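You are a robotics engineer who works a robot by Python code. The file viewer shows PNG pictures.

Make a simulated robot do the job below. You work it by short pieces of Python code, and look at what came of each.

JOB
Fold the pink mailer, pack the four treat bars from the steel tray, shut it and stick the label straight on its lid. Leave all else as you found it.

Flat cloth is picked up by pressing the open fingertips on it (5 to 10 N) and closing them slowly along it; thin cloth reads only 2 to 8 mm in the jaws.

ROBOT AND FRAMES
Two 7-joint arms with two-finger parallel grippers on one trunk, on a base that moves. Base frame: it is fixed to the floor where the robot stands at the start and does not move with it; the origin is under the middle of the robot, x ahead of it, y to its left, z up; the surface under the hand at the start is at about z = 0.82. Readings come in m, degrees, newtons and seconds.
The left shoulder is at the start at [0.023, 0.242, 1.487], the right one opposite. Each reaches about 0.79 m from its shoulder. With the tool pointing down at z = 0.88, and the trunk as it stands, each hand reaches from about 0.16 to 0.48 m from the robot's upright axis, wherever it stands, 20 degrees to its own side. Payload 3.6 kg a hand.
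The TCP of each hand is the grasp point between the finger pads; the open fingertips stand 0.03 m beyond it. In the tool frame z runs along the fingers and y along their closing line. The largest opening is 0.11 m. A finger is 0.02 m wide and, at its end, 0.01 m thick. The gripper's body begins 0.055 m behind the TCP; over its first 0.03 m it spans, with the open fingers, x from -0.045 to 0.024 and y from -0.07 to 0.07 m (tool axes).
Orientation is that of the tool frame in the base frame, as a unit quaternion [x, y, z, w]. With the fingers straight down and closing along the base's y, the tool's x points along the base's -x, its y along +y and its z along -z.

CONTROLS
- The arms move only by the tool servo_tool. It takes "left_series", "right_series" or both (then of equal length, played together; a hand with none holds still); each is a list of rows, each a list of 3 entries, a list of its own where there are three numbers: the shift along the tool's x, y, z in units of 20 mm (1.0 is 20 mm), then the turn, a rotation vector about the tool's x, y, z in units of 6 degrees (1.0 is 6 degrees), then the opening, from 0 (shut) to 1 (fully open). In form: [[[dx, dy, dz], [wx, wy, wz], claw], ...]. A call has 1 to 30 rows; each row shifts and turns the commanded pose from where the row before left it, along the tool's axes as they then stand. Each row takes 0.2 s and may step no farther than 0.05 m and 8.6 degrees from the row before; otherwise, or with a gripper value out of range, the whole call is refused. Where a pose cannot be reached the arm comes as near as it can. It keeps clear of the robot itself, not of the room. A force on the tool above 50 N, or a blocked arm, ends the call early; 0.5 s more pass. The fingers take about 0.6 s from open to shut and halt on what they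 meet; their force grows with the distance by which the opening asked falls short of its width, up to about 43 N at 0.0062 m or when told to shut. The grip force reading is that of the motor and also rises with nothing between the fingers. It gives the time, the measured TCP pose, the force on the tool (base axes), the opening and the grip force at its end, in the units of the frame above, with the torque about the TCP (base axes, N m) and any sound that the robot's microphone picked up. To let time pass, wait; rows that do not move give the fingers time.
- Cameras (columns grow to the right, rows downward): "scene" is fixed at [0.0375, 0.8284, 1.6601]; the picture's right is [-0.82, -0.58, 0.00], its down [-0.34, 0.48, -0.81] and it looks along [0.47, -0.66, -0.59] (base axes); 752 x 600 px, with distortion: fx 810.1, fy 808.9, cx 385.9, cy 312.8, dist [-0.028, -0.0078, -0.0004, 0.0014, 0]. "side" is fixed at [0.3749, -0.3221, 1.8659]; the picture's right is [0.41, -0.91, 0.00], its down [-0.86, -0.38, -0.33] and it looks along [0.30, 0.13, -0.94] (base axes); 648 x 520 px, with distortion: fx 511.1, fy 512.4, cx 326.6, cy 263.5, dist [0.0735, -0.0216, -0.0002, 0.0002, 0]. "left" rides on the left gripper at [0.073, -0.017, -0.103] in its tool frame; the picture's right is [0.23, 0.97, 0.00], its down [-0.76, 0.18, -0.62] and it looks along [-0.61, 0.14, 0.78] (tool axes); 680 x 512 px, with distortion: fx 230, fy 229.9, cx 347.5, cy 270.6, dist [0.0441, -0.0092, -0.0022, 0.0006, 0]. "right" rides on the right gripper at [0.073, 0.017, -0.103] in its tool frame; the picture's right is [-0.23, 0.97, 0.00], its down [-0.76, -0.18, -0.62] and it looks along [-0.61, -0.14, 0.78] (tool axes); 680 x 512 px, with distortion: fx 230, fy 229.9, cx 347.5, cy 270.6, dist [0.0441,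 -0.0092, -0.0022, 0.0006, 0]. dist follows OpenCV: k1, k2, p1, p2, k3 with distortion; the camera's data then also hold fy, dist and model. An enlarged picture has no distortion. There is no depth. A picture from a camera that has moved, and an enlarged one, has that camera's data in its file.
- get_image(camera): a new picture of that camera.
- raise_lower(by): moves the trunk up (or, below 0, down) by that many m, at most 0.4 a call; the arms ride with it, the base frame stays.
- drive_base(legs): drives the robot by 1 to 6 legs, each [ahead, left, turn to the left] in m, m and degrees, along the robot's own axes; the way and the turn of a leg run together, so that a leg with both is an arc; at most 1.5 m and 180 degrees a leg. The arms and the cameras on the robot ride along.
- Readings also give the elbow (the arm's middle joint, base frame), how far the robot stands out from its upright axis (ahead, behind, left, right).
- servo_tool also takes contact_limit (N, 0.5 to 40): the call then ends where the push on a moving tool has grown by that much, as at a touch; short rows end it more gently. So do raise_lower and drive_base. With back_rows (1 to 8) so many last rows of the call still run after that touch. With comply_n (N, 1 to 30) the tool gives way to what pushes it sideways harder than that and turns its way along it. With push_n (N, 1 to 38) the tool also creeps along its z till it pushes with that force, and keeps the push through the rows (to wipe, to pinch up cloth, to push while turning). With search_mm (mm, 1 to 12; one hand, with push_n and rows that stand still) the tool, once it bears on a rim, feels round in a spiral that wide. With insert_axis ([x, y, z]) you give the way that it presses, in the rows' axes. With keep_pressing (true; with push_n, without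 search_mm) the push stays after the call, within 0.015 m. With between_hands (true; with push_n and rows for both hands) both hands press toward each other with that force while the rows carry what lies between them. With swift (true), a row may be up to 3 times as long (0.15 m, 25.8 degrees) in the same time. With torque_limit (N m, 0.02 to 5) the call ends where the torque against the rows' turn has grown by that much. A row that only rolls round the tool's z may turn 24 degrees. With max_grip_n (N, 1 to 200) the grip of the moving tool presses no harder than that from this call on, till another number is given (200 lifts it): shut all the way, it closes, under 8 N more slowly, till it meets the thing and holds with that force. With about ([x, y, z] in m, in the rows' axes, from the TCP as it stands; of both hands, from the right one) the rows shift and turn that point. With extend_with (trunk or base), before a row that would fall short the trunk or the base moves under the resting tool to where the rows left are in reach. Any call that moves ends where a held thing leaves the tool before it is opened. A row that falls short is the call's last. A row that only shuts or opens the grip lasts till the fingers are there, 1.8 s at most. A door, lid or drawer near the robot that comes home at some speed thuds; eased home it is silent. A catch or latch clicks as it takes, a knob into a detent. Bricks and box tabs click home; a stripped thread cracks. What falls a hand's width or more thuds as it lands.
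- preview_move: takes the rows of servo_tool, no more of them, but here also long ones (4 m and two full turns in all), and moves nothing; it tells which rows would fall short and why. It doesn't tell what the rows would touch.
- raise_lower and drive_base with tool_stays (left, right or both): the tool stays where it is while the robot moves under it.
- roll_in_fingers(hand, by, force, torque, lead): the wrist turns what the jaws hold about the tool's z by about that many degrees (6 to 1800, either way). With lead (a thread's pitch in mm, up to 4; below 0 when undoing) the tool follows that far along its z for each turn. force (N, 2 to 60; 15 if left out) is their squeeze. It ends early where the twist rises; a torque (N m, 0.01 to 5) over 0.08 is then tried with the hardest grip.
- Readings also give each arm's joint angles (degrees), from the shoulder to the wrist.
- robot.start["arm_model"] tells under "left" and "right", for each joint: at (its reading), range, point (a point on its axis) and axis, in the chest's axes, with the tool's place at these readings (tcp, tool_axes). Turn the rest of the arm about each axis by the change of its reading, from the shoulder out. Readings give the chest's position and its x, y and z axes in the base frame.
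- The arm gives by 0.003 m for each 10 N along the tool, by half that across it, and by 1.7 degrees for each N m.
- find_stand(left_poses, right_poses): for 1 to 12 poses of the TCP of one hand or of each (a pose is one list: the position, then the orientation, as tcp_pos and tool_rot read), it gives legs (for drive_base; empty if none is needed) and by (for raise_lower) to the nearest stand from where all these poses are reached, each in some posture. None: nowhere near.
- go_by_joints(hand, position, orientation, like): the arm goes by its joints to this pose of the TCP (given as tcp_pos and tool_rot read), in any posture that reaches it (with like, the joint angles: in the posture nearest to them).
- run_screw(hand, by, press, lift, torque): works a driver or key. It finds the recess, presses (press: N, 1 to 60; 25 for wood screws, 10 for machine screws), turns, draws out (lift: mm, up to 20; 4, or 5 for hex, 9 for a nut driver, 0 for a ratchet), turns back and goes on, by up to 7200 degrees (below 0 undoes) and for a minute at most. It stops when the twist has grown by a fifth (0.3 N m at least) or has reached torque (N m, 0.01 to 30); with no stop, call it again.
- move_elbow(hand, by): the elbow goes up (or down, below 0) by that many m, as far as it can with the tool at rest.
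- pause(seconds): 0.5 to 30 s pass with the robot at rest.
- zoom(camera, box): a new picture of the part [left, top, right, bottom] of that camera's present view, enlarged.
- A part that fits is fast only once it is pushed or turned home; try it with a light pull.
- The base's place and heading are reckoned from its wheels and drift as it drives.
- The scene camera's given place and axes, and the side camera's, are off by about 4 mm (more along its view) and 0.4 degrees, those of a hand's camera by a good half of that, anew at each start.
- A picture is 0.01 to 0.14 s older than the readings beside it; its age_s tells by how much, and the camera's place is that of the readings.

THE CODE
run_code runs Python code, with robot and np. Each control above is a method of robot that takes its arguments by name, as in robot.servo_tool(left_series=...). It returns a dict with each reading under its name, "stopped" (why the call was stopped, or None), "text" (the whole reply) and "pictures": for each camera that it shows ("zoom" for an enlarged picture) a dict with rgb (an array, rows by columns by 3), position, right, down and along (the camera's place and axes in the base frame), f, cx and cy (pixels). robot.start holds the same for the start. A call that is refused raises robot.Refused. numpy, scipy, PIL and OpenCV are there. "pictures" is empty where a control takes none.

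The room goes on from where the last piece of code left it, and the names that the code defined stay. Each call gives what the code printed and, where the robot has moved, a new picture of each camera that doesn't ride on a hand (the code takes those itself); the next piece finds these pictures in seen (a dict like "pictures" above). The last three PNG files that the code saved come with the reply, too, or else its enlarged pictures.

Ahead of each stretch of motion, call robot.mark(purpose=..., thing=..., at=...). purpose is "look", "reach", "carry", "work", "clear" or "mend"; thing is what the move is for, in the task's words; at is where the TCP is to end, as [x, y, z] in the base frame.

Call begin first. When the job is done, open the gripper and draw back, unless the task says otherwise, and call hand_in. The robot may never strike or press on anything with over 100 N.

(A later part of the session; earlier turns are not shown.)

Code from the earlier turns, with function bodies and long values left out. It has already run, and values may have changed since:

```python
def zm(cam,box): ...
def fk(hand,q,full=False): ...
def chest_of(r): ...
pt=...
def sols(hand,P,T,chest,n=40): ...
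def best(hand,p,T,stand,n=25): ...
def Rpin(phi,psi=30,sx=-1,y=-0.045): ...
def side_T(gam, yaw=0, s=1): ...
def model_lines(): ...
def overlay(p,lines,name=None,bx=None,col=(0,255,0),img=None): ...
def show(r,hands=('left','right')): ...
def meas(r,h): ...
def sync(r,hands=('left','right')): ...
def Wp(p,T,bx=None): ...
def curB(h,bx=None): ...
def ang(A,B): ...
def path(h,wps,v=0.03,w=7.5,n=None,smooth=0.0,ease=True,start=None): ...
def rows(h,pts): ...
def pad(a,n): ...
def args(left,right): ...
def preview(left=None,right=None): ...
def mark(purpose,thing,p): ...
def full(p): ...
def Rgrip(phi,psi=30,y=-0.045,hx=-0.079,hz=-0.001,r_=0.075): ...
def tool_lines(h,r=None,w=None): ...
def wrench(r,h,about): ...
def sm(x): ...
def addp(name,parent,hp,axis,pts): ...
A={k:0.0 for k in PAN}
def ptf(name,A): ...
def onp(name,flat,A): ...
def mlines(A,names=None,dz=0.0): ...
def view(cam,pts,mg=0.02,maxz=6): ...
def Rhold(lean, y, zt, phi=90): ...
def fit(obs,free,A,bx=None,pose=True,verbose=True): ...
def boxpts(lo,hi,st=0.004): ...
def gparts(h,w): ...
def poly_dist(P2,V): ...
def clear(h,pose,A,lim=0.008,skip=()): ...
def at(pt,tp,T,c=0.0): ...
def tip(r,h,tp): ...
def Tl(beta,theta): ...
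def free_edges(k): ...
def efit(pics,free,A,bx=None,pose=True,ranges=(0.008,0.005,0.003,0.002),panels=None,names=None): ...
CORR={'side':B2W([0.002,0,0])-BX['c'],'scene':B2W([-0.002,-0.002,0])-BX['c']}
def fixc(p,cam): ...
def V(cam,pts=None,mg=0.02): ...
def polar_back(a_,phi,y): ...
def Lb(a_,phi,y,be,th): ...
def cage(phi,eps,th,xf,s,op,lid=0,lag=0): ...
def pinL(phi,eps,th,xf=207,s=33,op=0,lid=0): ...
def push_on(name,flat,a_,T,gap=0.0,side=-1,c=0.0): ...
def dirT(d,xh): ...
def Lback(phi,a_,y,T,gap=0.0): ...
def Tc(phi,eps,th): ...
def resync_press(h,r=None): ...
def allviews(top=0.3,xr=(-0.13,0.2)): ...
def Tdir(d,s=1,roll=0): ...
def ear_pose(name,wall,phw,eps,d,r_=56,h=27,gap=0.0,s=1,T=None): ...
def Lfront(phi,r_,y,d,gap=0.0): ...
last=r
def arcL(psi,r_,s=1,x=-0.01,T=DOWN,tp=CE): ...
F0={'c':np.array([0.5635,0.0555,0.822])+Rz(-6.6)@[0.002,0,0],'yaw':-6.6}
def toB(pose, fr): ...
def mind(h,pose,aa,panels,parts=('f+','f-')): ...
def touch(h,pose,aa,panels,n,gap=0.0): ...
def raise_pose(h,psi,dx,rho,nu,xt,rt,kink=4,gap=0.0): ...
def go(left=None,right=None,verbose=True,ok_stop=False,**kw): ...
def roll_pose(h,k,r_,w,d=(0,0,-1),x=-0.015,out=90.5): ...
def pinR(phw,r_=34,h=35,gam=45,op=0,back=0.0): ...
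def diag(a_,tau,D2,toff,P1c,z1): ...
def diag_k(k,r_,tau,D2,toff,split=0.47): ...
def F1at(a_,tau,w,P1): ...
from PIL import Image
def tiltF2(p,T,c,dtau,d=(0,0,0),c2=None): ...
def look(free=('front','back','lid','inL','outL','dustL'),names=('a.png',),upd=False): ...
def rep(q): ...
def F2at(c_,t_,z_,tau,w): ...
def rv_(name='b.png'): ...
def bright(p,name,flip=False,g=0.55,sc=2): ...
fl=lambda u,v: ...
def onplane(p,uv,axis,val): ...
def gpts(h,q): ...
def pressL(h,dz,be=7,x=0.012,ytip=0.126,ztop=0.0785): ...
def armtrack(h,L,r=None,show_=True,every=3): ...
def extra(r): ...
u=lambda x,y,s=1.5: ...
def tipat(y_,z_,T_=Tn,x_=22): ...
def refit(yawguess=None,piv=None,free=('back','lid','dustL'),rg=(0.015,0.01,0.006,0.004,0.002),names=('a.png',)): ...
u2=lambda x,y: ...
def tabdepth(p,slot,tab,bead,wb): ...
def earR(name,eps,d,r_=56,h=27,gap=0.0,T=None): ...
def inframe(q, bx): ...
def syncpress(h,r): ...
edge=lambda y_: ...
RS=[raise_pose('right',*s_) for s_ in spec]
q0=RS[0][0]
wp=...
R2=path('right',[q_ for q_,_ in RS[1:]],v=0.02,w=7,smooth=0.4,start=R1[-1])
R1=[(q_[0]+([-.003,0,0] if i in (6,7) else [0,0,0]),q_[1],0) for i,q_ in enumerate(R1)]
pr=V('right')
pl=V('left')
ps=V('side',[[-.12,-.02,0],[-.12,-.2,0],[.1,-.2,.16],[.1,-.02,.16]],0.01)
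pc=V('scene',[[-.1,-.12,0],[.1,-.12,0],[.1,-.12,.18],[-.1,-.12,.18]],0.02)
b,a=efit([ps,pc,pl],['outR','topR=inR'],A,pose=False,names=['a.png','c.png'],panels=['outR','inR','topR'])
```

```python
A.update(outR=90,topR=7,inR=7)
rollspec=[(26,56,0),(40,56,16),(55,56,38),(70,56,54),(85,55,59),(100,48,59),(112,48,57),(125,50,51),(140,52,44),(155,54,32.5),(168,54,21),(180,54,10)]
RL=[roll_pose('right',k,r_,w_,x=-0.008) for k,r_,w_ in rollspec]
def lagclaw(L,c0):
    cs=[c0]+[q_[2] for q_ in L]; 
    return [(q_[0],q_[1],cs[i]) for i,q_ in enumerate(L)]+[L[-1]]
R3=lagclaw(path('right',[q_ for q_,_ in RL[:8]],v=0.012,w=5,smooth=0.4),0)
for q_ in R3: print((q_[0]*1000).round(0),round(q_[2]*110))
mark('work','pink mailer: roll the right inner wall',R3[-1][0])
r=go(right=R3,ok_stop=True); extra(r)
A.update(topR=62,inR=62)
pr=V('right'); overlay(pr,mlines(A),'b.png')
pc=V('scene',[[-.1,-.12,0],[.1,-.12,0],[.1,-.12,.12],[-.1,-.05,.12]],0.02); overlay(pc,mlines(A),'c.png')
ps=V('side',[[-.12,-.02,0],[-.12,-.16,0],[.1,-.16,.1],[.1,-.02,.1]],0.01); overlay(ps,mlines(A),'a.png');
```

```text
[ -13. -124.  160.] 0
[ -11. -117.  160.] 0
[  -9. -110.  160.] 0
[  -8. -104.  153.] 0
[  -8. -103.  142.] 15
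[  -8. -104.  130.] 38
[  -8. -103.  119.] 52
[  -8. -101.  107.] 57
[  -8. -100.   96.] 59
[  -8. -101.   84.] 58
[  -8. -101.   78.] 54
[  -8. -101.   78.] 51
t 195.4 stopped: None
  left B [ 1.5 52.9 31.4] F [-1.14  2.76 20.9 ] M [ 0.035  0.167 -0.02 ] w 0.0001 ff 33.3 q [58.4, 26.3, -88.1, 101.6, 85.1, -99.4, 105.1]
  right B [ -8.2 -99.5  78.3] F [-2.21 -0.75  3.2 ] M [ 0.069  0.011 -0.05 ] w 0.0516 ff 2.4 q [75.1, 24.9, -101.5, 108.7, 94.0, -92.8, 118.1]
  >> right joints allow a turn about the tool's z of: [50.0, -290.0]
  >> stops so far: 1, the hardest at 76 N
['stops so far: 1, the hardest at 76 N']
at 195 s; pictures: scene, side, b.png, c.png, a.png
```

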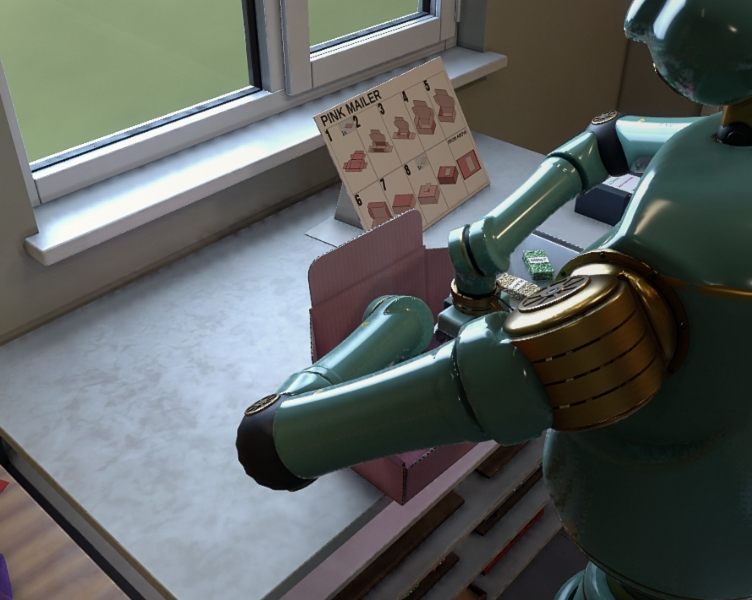

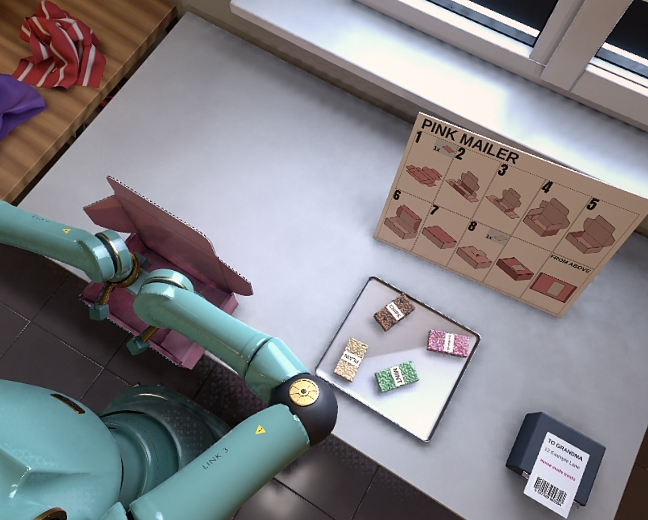

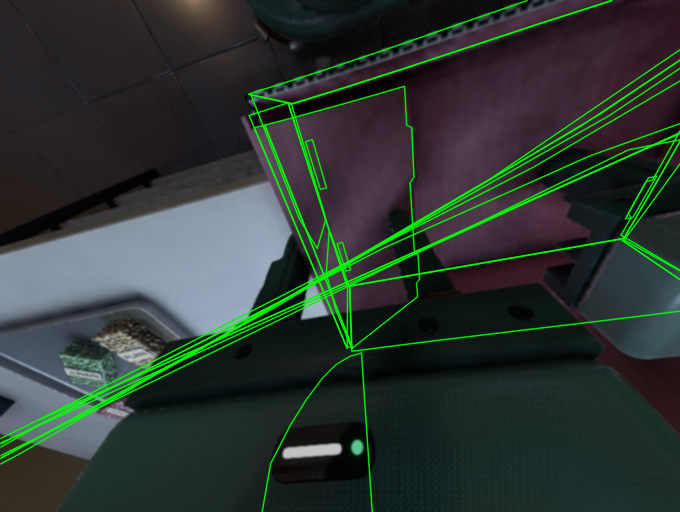

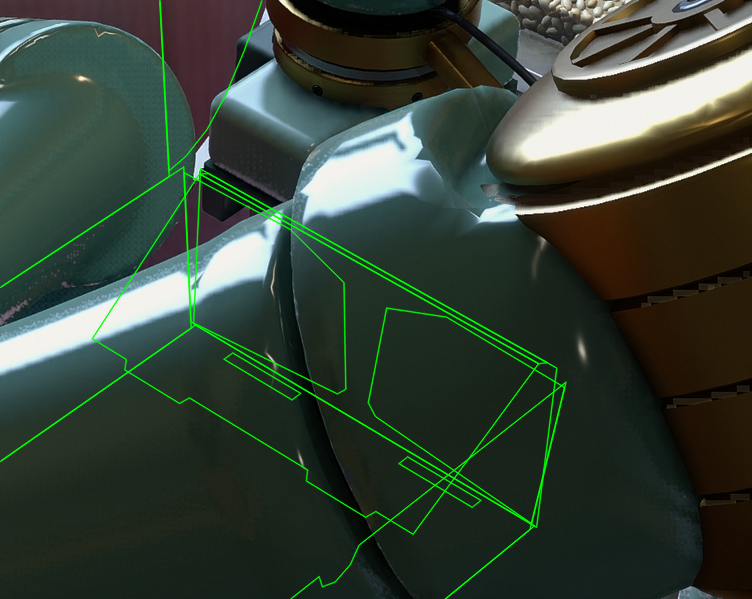

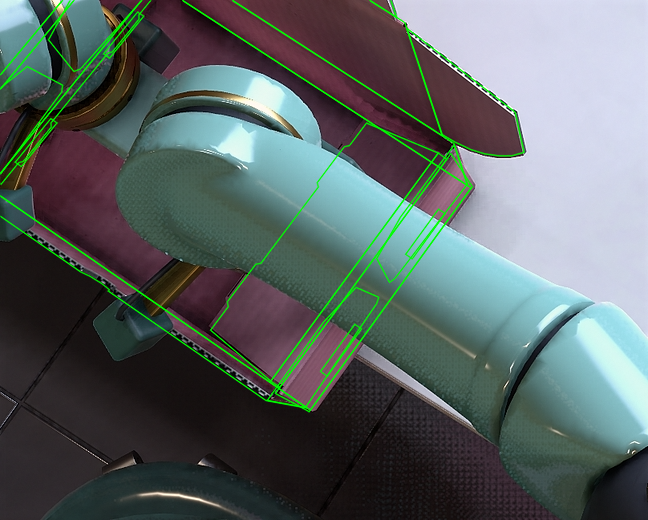

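```python
R4=lagclaw(path('right',[q_ for q_,_ in RL[8:]],v=0.007,w=5,smooth=0.3,ease=False),51/110)
R4=R4+[(R4[-1][0],R4[-1][1],0)]*2
for q_ in R4: print((q_[0]*1000).round(0),round(q_[2]*110))
r=go(right=R4,ok_stop=True,max_grip_n=22); extra(r)
A.update(topR=85,inR=95)
ptB=V('right',[[.062,-.117,0],[.022,-.117,0]],0.004); bright(ptB,'c.png',False,sc=1.5)
ptF=V('right',[[-.062,-.117,0],[-.022,-.117,0]],0.004); bright(ptF,'b.png',False,sc=1.5)
pl=V('left',[[.07,-.117,0],[.0,-.117,0],[.07,-.117,.07]],0.01); bright(pl,'a.png',False,sc=1.5)
```

```text
[  -8. -103.   72.] 51
[  -8. -104.   67.] 48
[  -8. -107.   61.] 44
[  -8. -110.   56.] 38
[  -8. -115.   52.] 31
[  -8. -120.   49.] 21
[  -8. -120.   49.] 10
[  -8. -120.   49.] 0
[  -8. -120.   49.] 0
t 197.8 stopped: None
  left B [ 0.2 51.9 30.8] F [-1.04 -0.47 20.5 ] M [-0.025  0.158 -0.05 ] w 0.0001 ff 32.9 q [58.4, 26.3, -88.1, 101.6, 85.0, -99.2, 105.1]
  right B [  -8.3 -115.4   51.5] F [0.49 6.55 6.7 ] M [ 0.69  -0.014 -0.04 ] w 0.0215 ff 20.2 q [71.3, 28.0, -101.8, 107.7, 88.8, -88.7, 113.4]
  >> right joints allow a turn about the tool's z of: [50.0, -280.0]
  >> stops so far: 1, the hardest at 76 N
['stops so far: 1, the hardest at 76 N']
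at 198 s; pictures: scene, side, c.png, b.png, a.png
```

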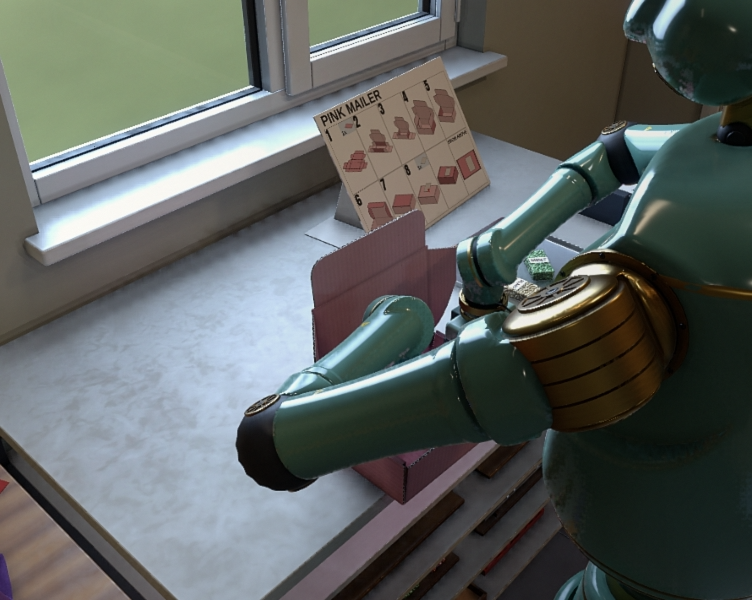

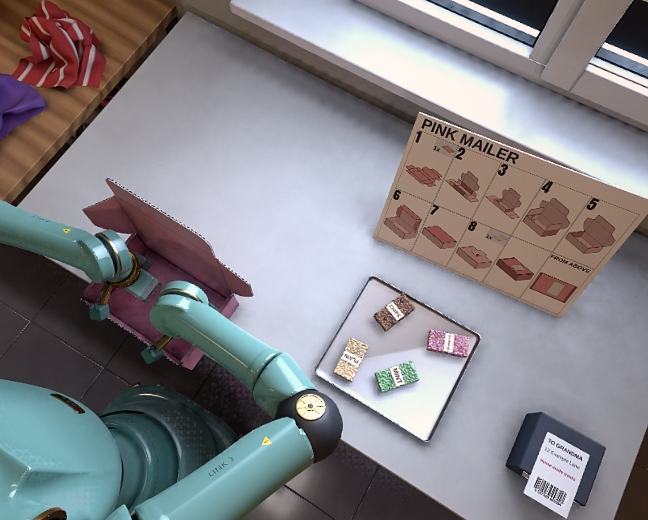

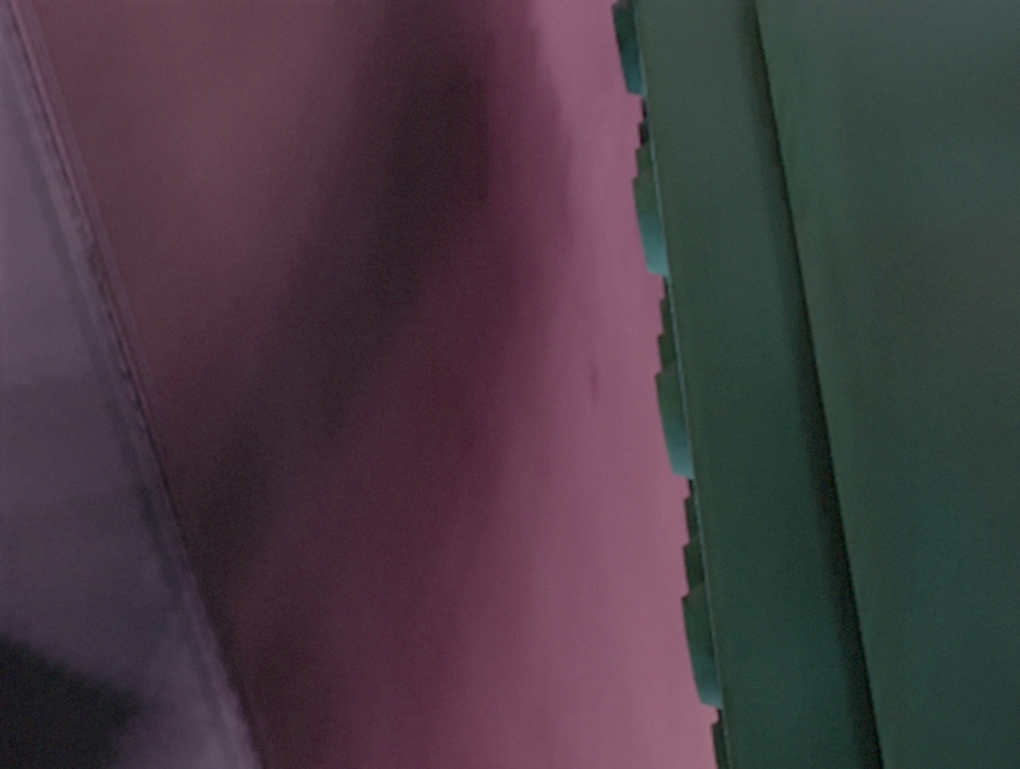

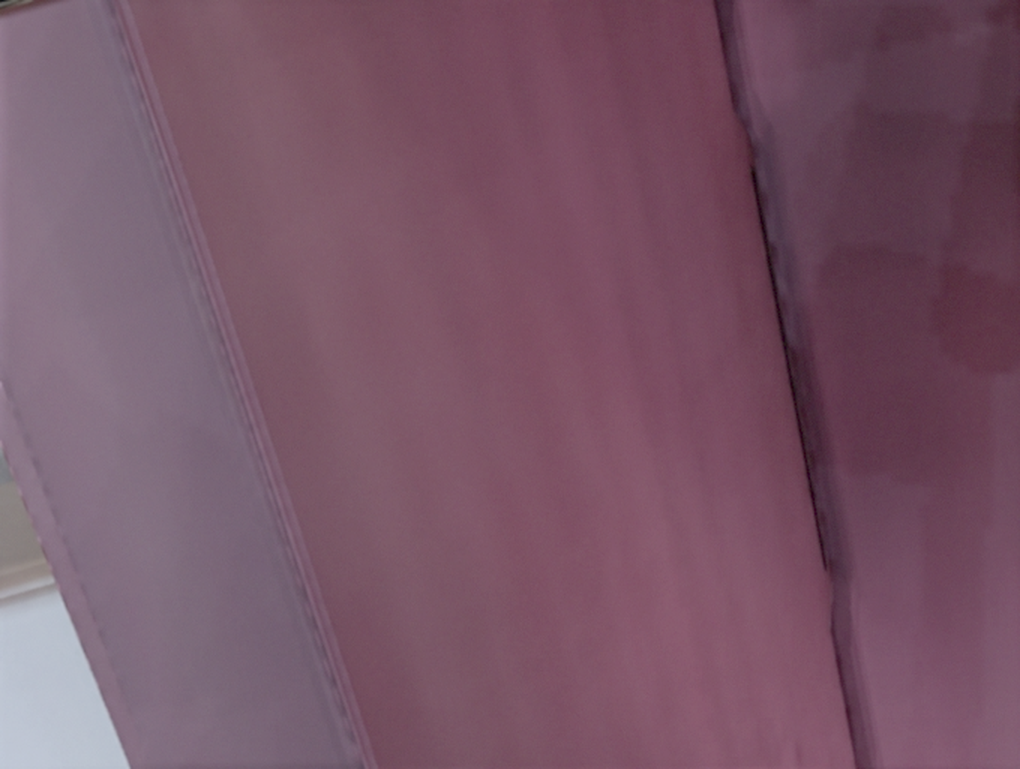

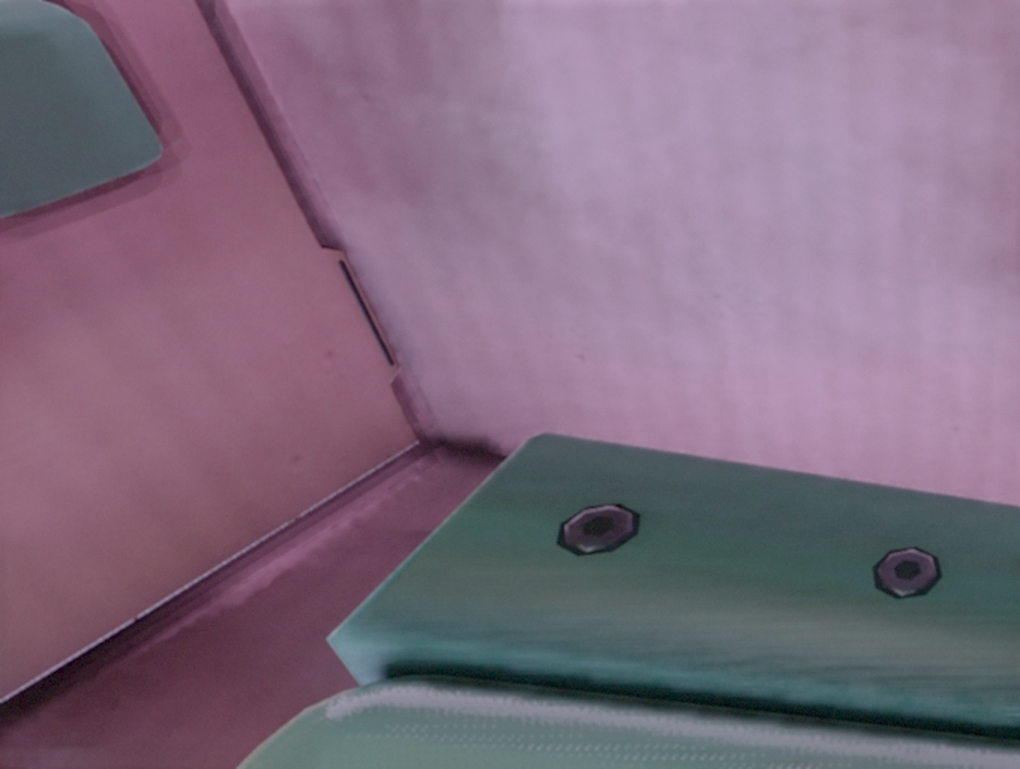

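```python
p,T,c=curB('right')
L=[(p+[0,0,dz/1000],T,0) for dz in (2,3.5,3.5,3.5,3.5)]
r=go(right=L,ok_stop=True,max_grip_n=200); extra(r)
pl=V('left',[[.07,-.117,0],[.0,-.117,0],[.07,-.117,.04]],0.006); bright(pl,'a.png',False,sc=1.5)
ptF=V('right',[[-.062,-.117,0],[-.022,-.117,0]],0.004); bright(ptF,'b.png',False,sc=1.2)
```

```text
t 199.0 stopped: None
  left B [ 0.2 52.  30.8] F [-1.79 -0.18 19.2 ] M [ 0.028  0.146 -0.01 ] w 0.0001 ff 33.2 q [58.4, 26.3, -88.1, 101.6, 85.1, -99.3, 105.1]
  right B [  -7.9 -122.6   51.8] F [-0.57 -4.14  1.7 ] M [-0.039  0.055  0.03 ] w 0.0085 ff 42.9 q [72.1, 27.7, -102.5, 107.8, 89.8, -90.5, 114.9]
  >> right joints allow a turn about the tool's z of: [50.0, -280.0]
  >> stops so far: 1, the hardest at 76 N
['stops so far: 1, the hardest at 76 N']
at 199 s; pictures: scene, side, a.png, b.png
```

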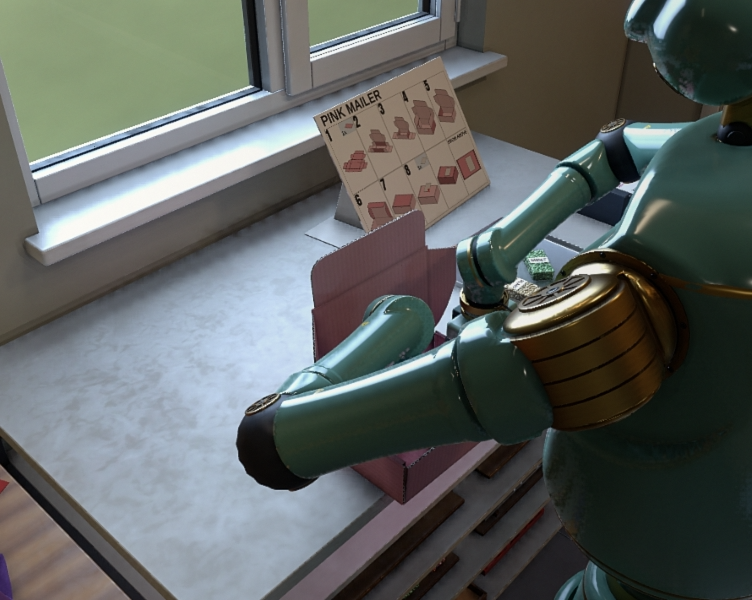

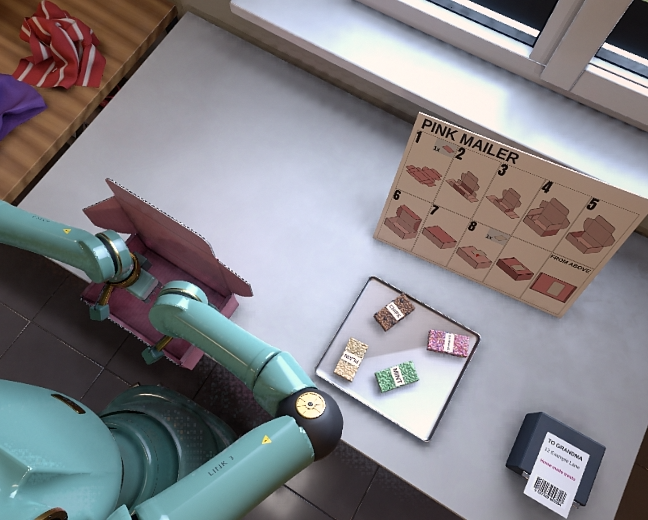

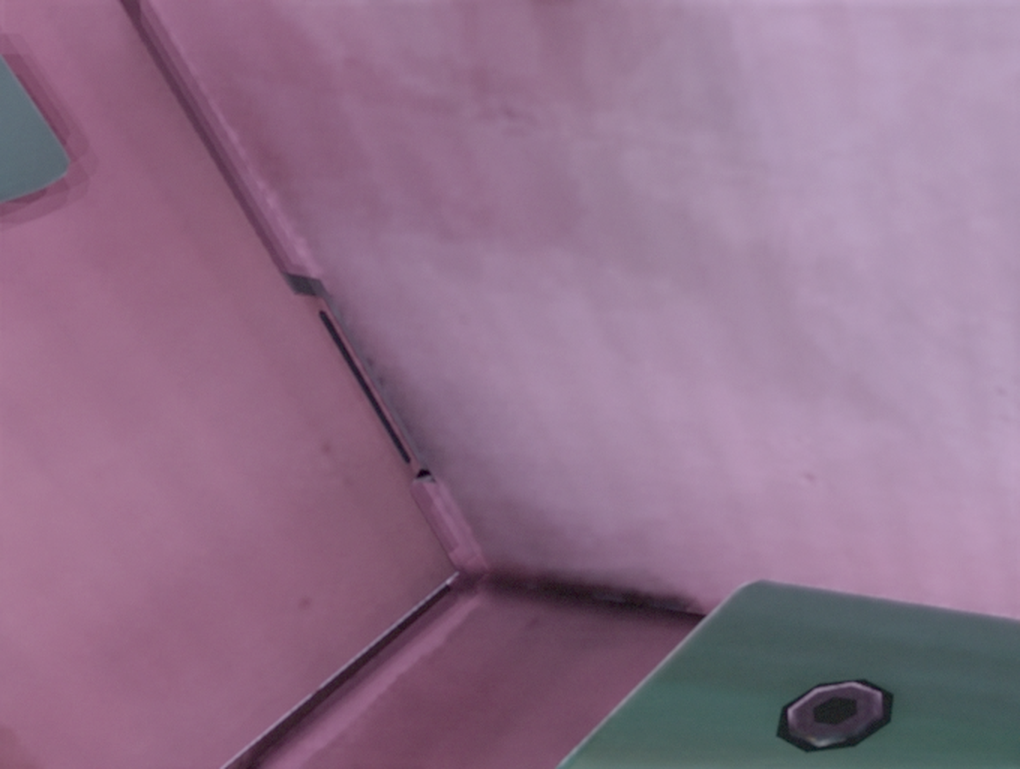

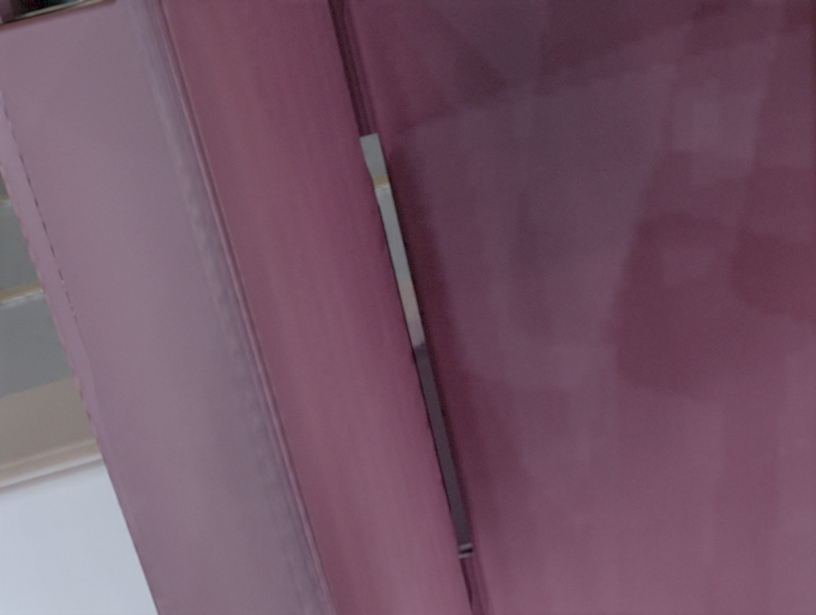

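```python
p,T,c=curB('right'); p=p+[0,-.002,0]
L=[(p-[0,0,dz/1000],T,0) for dz in (0,3,7,11,14,17,19,19)]
mark('work','pink mailer: press the right tabs home',L[-1][0])
r=go(right=L,ok_stop=True,max_grip_n=21); extra(r)
pl=V('left',[[.065,-.117,0],[.02,-.117,0]],0.004); bright(pl,'a.png',False,sc=1.5)
```

```text
t 200.7 stopped: None
  left B [ 0.2 52.1 30.8] F [ 1.31  0.71 20.5 ] M [ 0.004  0.102 -0.01 ] w 0.0001 ff 33.3 q [58.3, 26.3, -88.1, 101.5, 84.9, -99.1, 105.0]
  right B [  -6.7 -119.7   44.2] F [-1.74 -4.42 31.3 ] M [-0.177  0.033 -0.03 ] w 0.0094 ff 21.9 q [70.9, 27.5, -102.5, 106.5, 88.2, -89.4, 113.7]
  >> right joints allow a turn about the tool's z of: [60.0, -280.0]
  >> heard: click, click
  >> stops so far: 1, the hardest at 76 N
['heard: click, click', 'stops so far: 1, the hardest at 76 N']
at 201 s; pictures: scene, side, a.png
```

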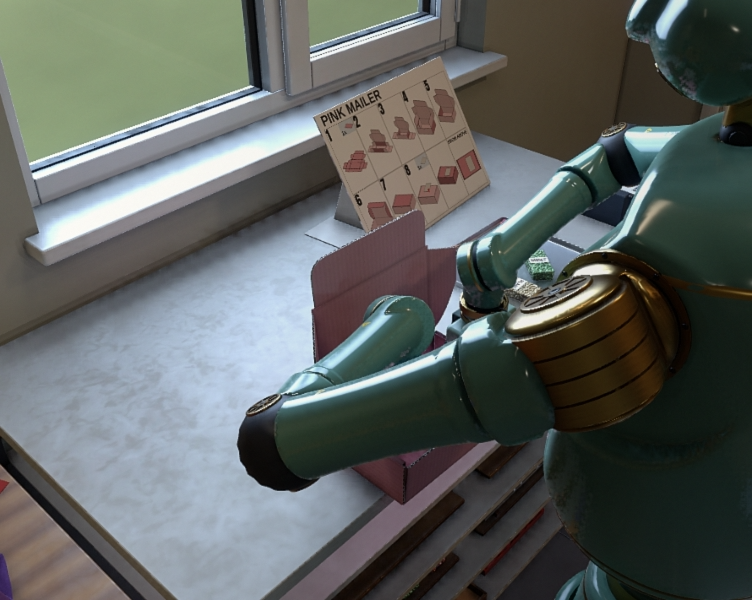

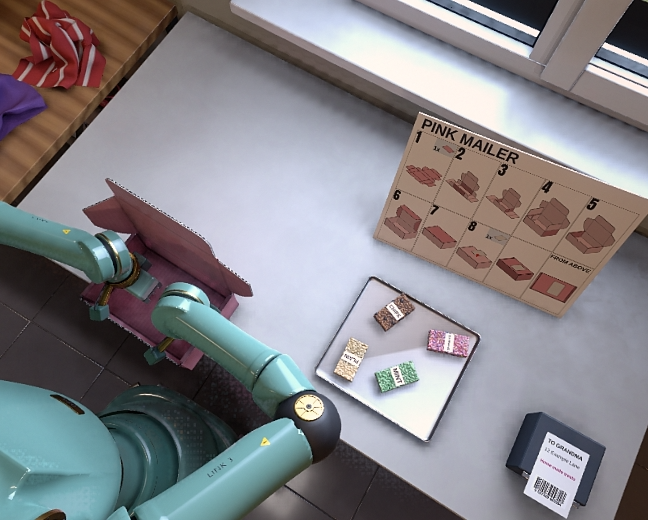

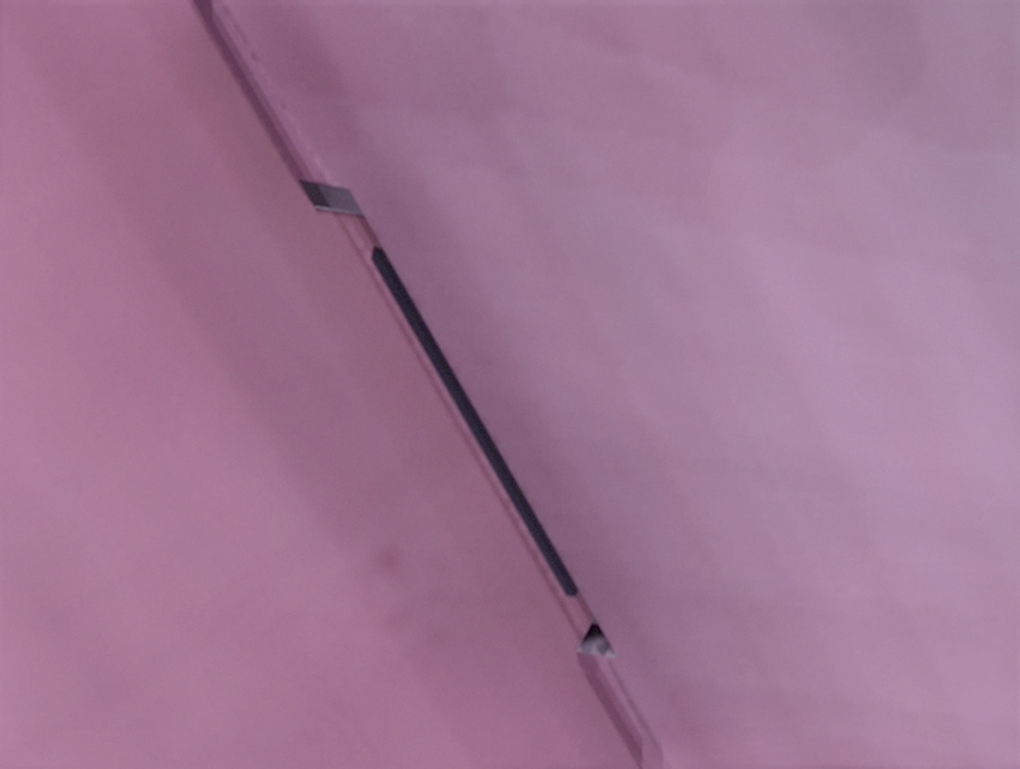

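```python
pk=fixc(zm('side',[370,105,650,325]),'side'); Image.fromarray(pk['rgb']).resize((1296,1040),Image.LANCZOS).save('a.png')
pt=fixc(zm('side',[305,265,495,450]),'side'); Image.fromarray(pt['rgb']).resize((1296,1040),Image.LANCZOS).save('b.png')
pb=fixc(zm('side',[490,400,630,520]),'side'); Image.fromarray(pb['rgb']).resize((1296,1040),Image.LANCZOS).save('c.png')
```

```text
Traceback (most recent call last):
  File "code134", line 1, in <module>
    pk=fixc(zm('side',[370,105,650,325]),'side'); Image.fromarray(pk['rgb']).resize((1296,1040),Image.LANCZOS).save('a.png')
            ~~^^^^^^^^^^^^^^^^^^^^^^^^^^
  File "code7", line 23, in zm
    def zm(cam,box): return robot.zoom(camera=cam,box=[int(round(b)) for b in box])['pictures']['zoom']
                            ~~~~~~~~~~^^^^^^^^^^^^^^^^^^^^^^^^^^^^^^^^^^^^^^^^^^^^^
Refused: 650 is not a number from 0 to 648
at 201 s; pictures: none, as the robot has not moved
```

```python
pk=fixc(zm('side',[370,105,648,325]),'side'); Image.fromarray(pk['rgb']).resize((1296,1040),Image.LANCZOS).save('a.png')
pt=fixc(zm('side',[305,265,495,450]),'side'); Image.fromarray(pt['rgb']).resize((1296,1040),Image.LANCZOS).save('b.png')
pb=fixc(zm('side',[490,400,630,520]),'side'); Image.fromarray(pb['rgb']).resize((1296,1040),Image.LANCZOS).save('c.png')
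print(pk['rgb'].shape,pt['rgb'].shape,pb['rgb'].shape)
```

```text
(520, 648, 3) (520, 648, 3) (520, 648, 3)
at 201 s; pictures: a.png, b.png, c.png
```

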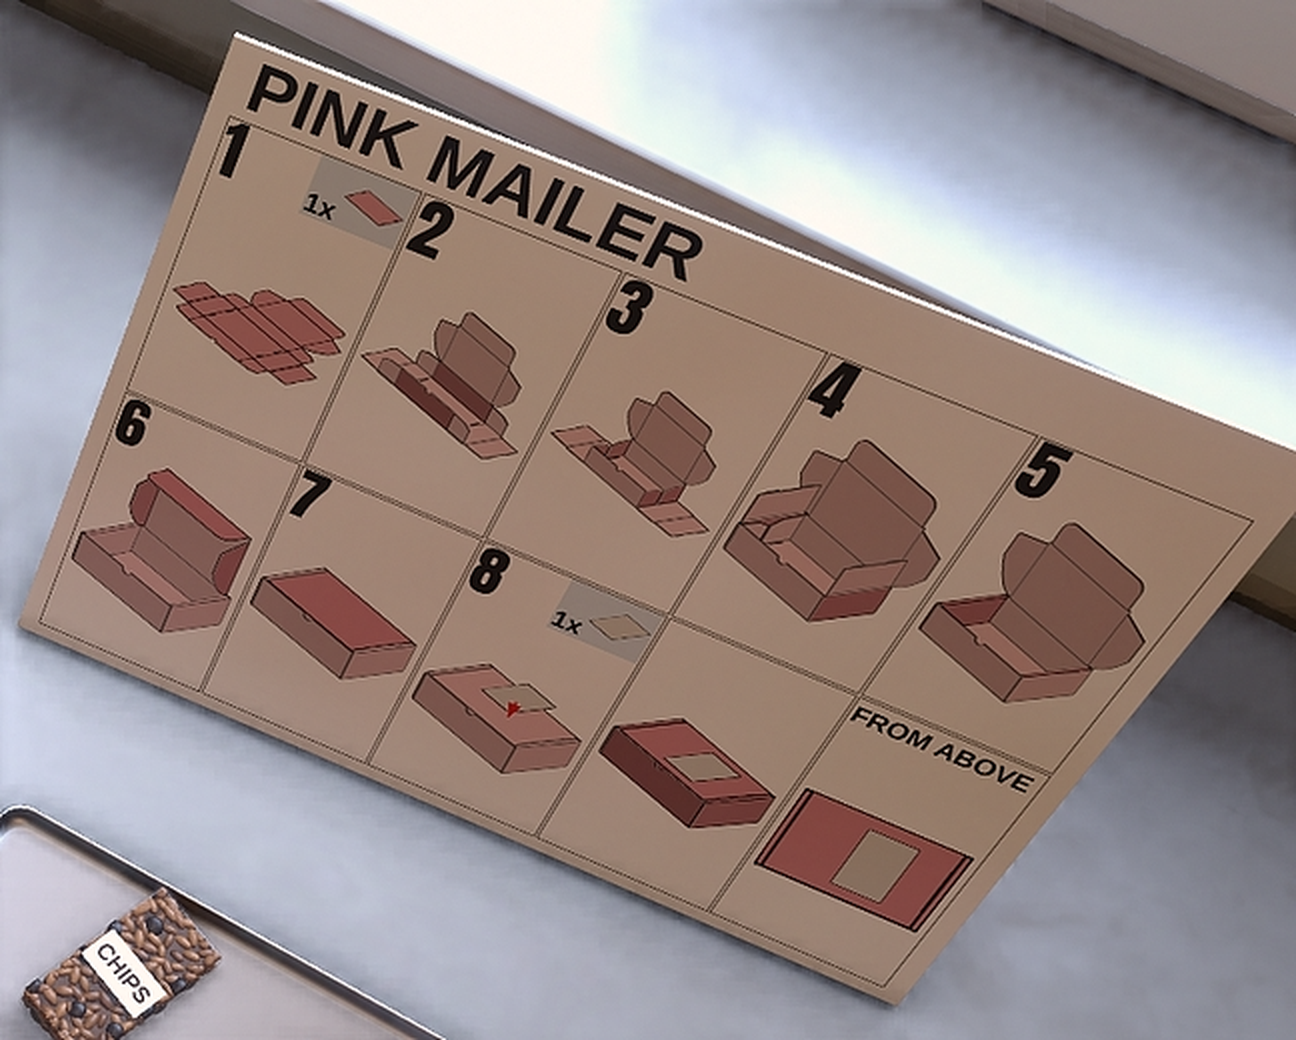

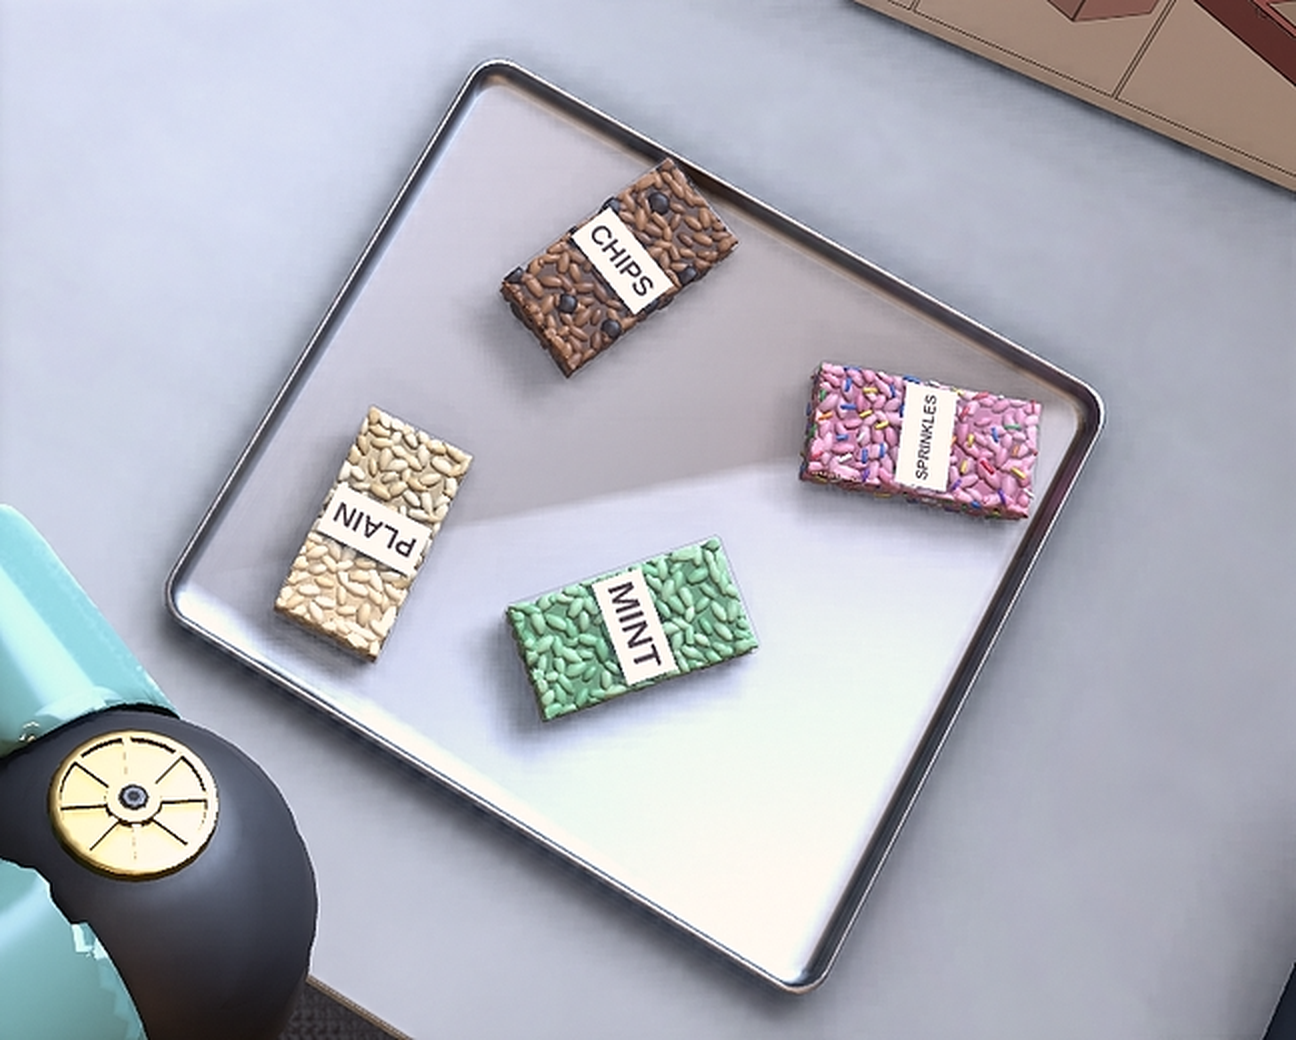

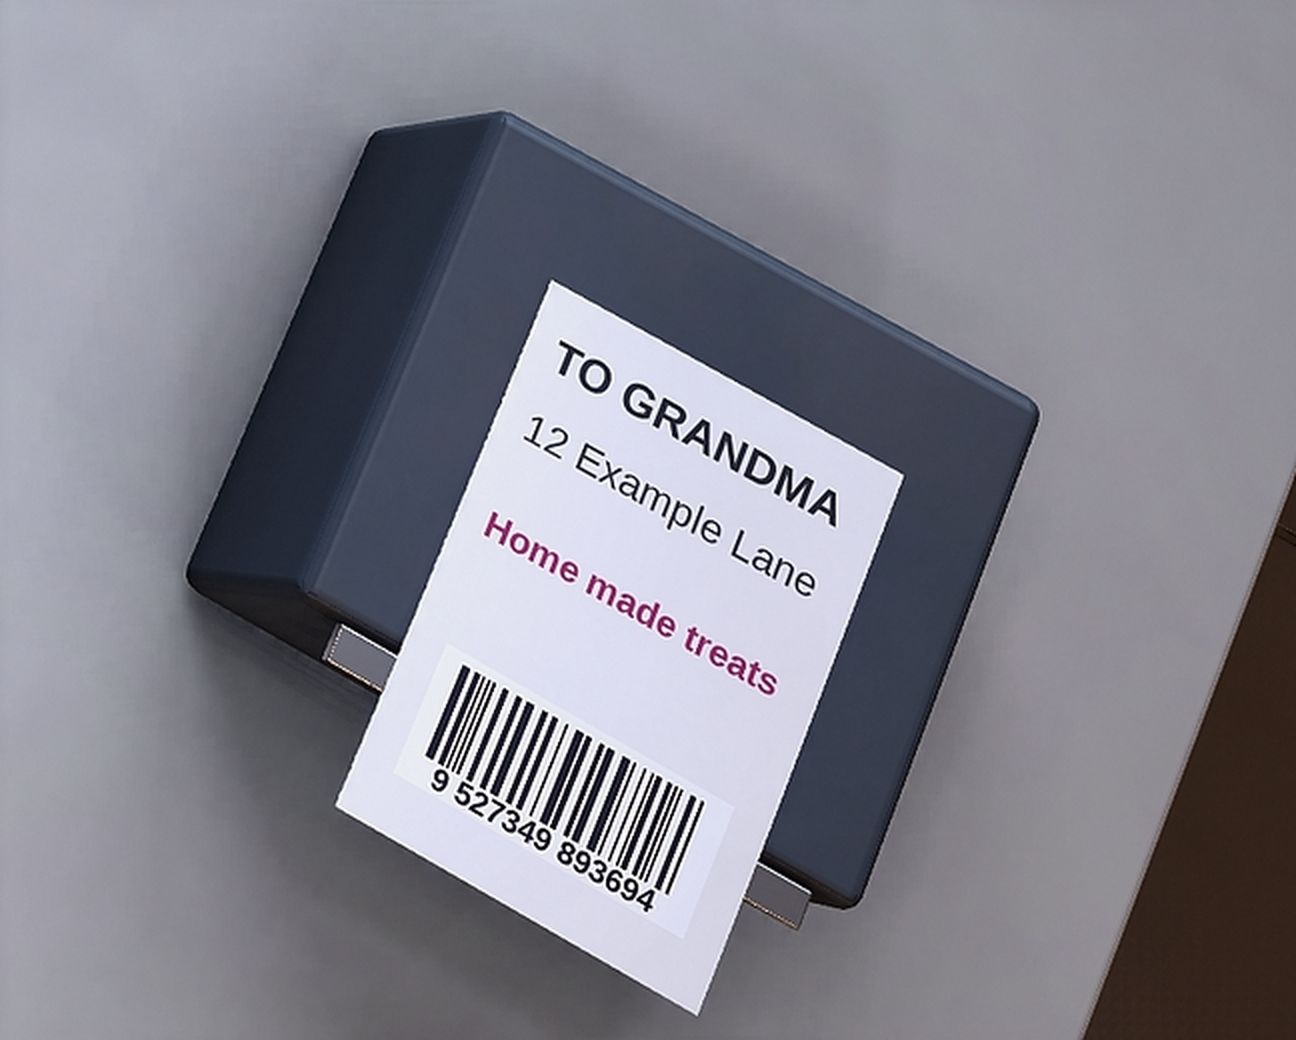

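```python
pc1=fixc(zm('scene',[420,200,600,310]),'scene'); Image.fromarray(pc1['rgb']).resize((1504,1200),Image.LANCZOS).save('a.png')
pr=V('right'); Image.fromarray(pr['rgb']).resize((1360,1024),Image.LANCZOS).save('b.png')
print(F0, CORR)
for h in ('left','right'):
    P,T,ax,pt_=fk(h,last[h+'_joint angles'],True); ch=chest_of(last); W=pt_@ch[1].T+ch[0]
    print(h,'shoulder',W[1].round(3),'upper',np.linalg.norm(W[3]-W[1]).round(3),'fore',np.linalg.norm(W[5]-W[3]).round(3),'wrist-tcp',np.linalg.norm(pt_[5]-P).round(3), 'chest-frame shoulder',pt_[1].round(3))
print(robot.start['chest position'],robot.start['chest axes'],robot.start['stands out'],robot.start['trunk travel left (down, up)'])
```

```text
{'c': array([0.56548675, 0.05527013, 0.822     ]), 'yaw': -6.6} {'side': array([ 0.00199267, -0.00017107,  0.        ]), 'scene': array([-0.00216374, -0.0018216 ,  0.        ])}
left shoulder [0.193 0.341 1.269] upper 0.313 fore 0.29 wrist-tcp 0.19 chest-frame shoulder [0.02  0.242 0.   ]
right shoulder [ 0.136 -0.139  1.269] upper 0.313 fore 0.29 wrist-tcp 0.19 chest-frame shoulder [ 0.02  -0.242  0.   ]
[0.0029, -0.0001, 1.4879] [[1.0, 0.0, -0.0073], [0.0, 1.0, 0.0], [0.0073, 0.0, 1.0]] [0.452, 0.27, 0.3, 0.404] [-0.601, 0.163]
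at 201 s; pictures: a.png, b.png
```

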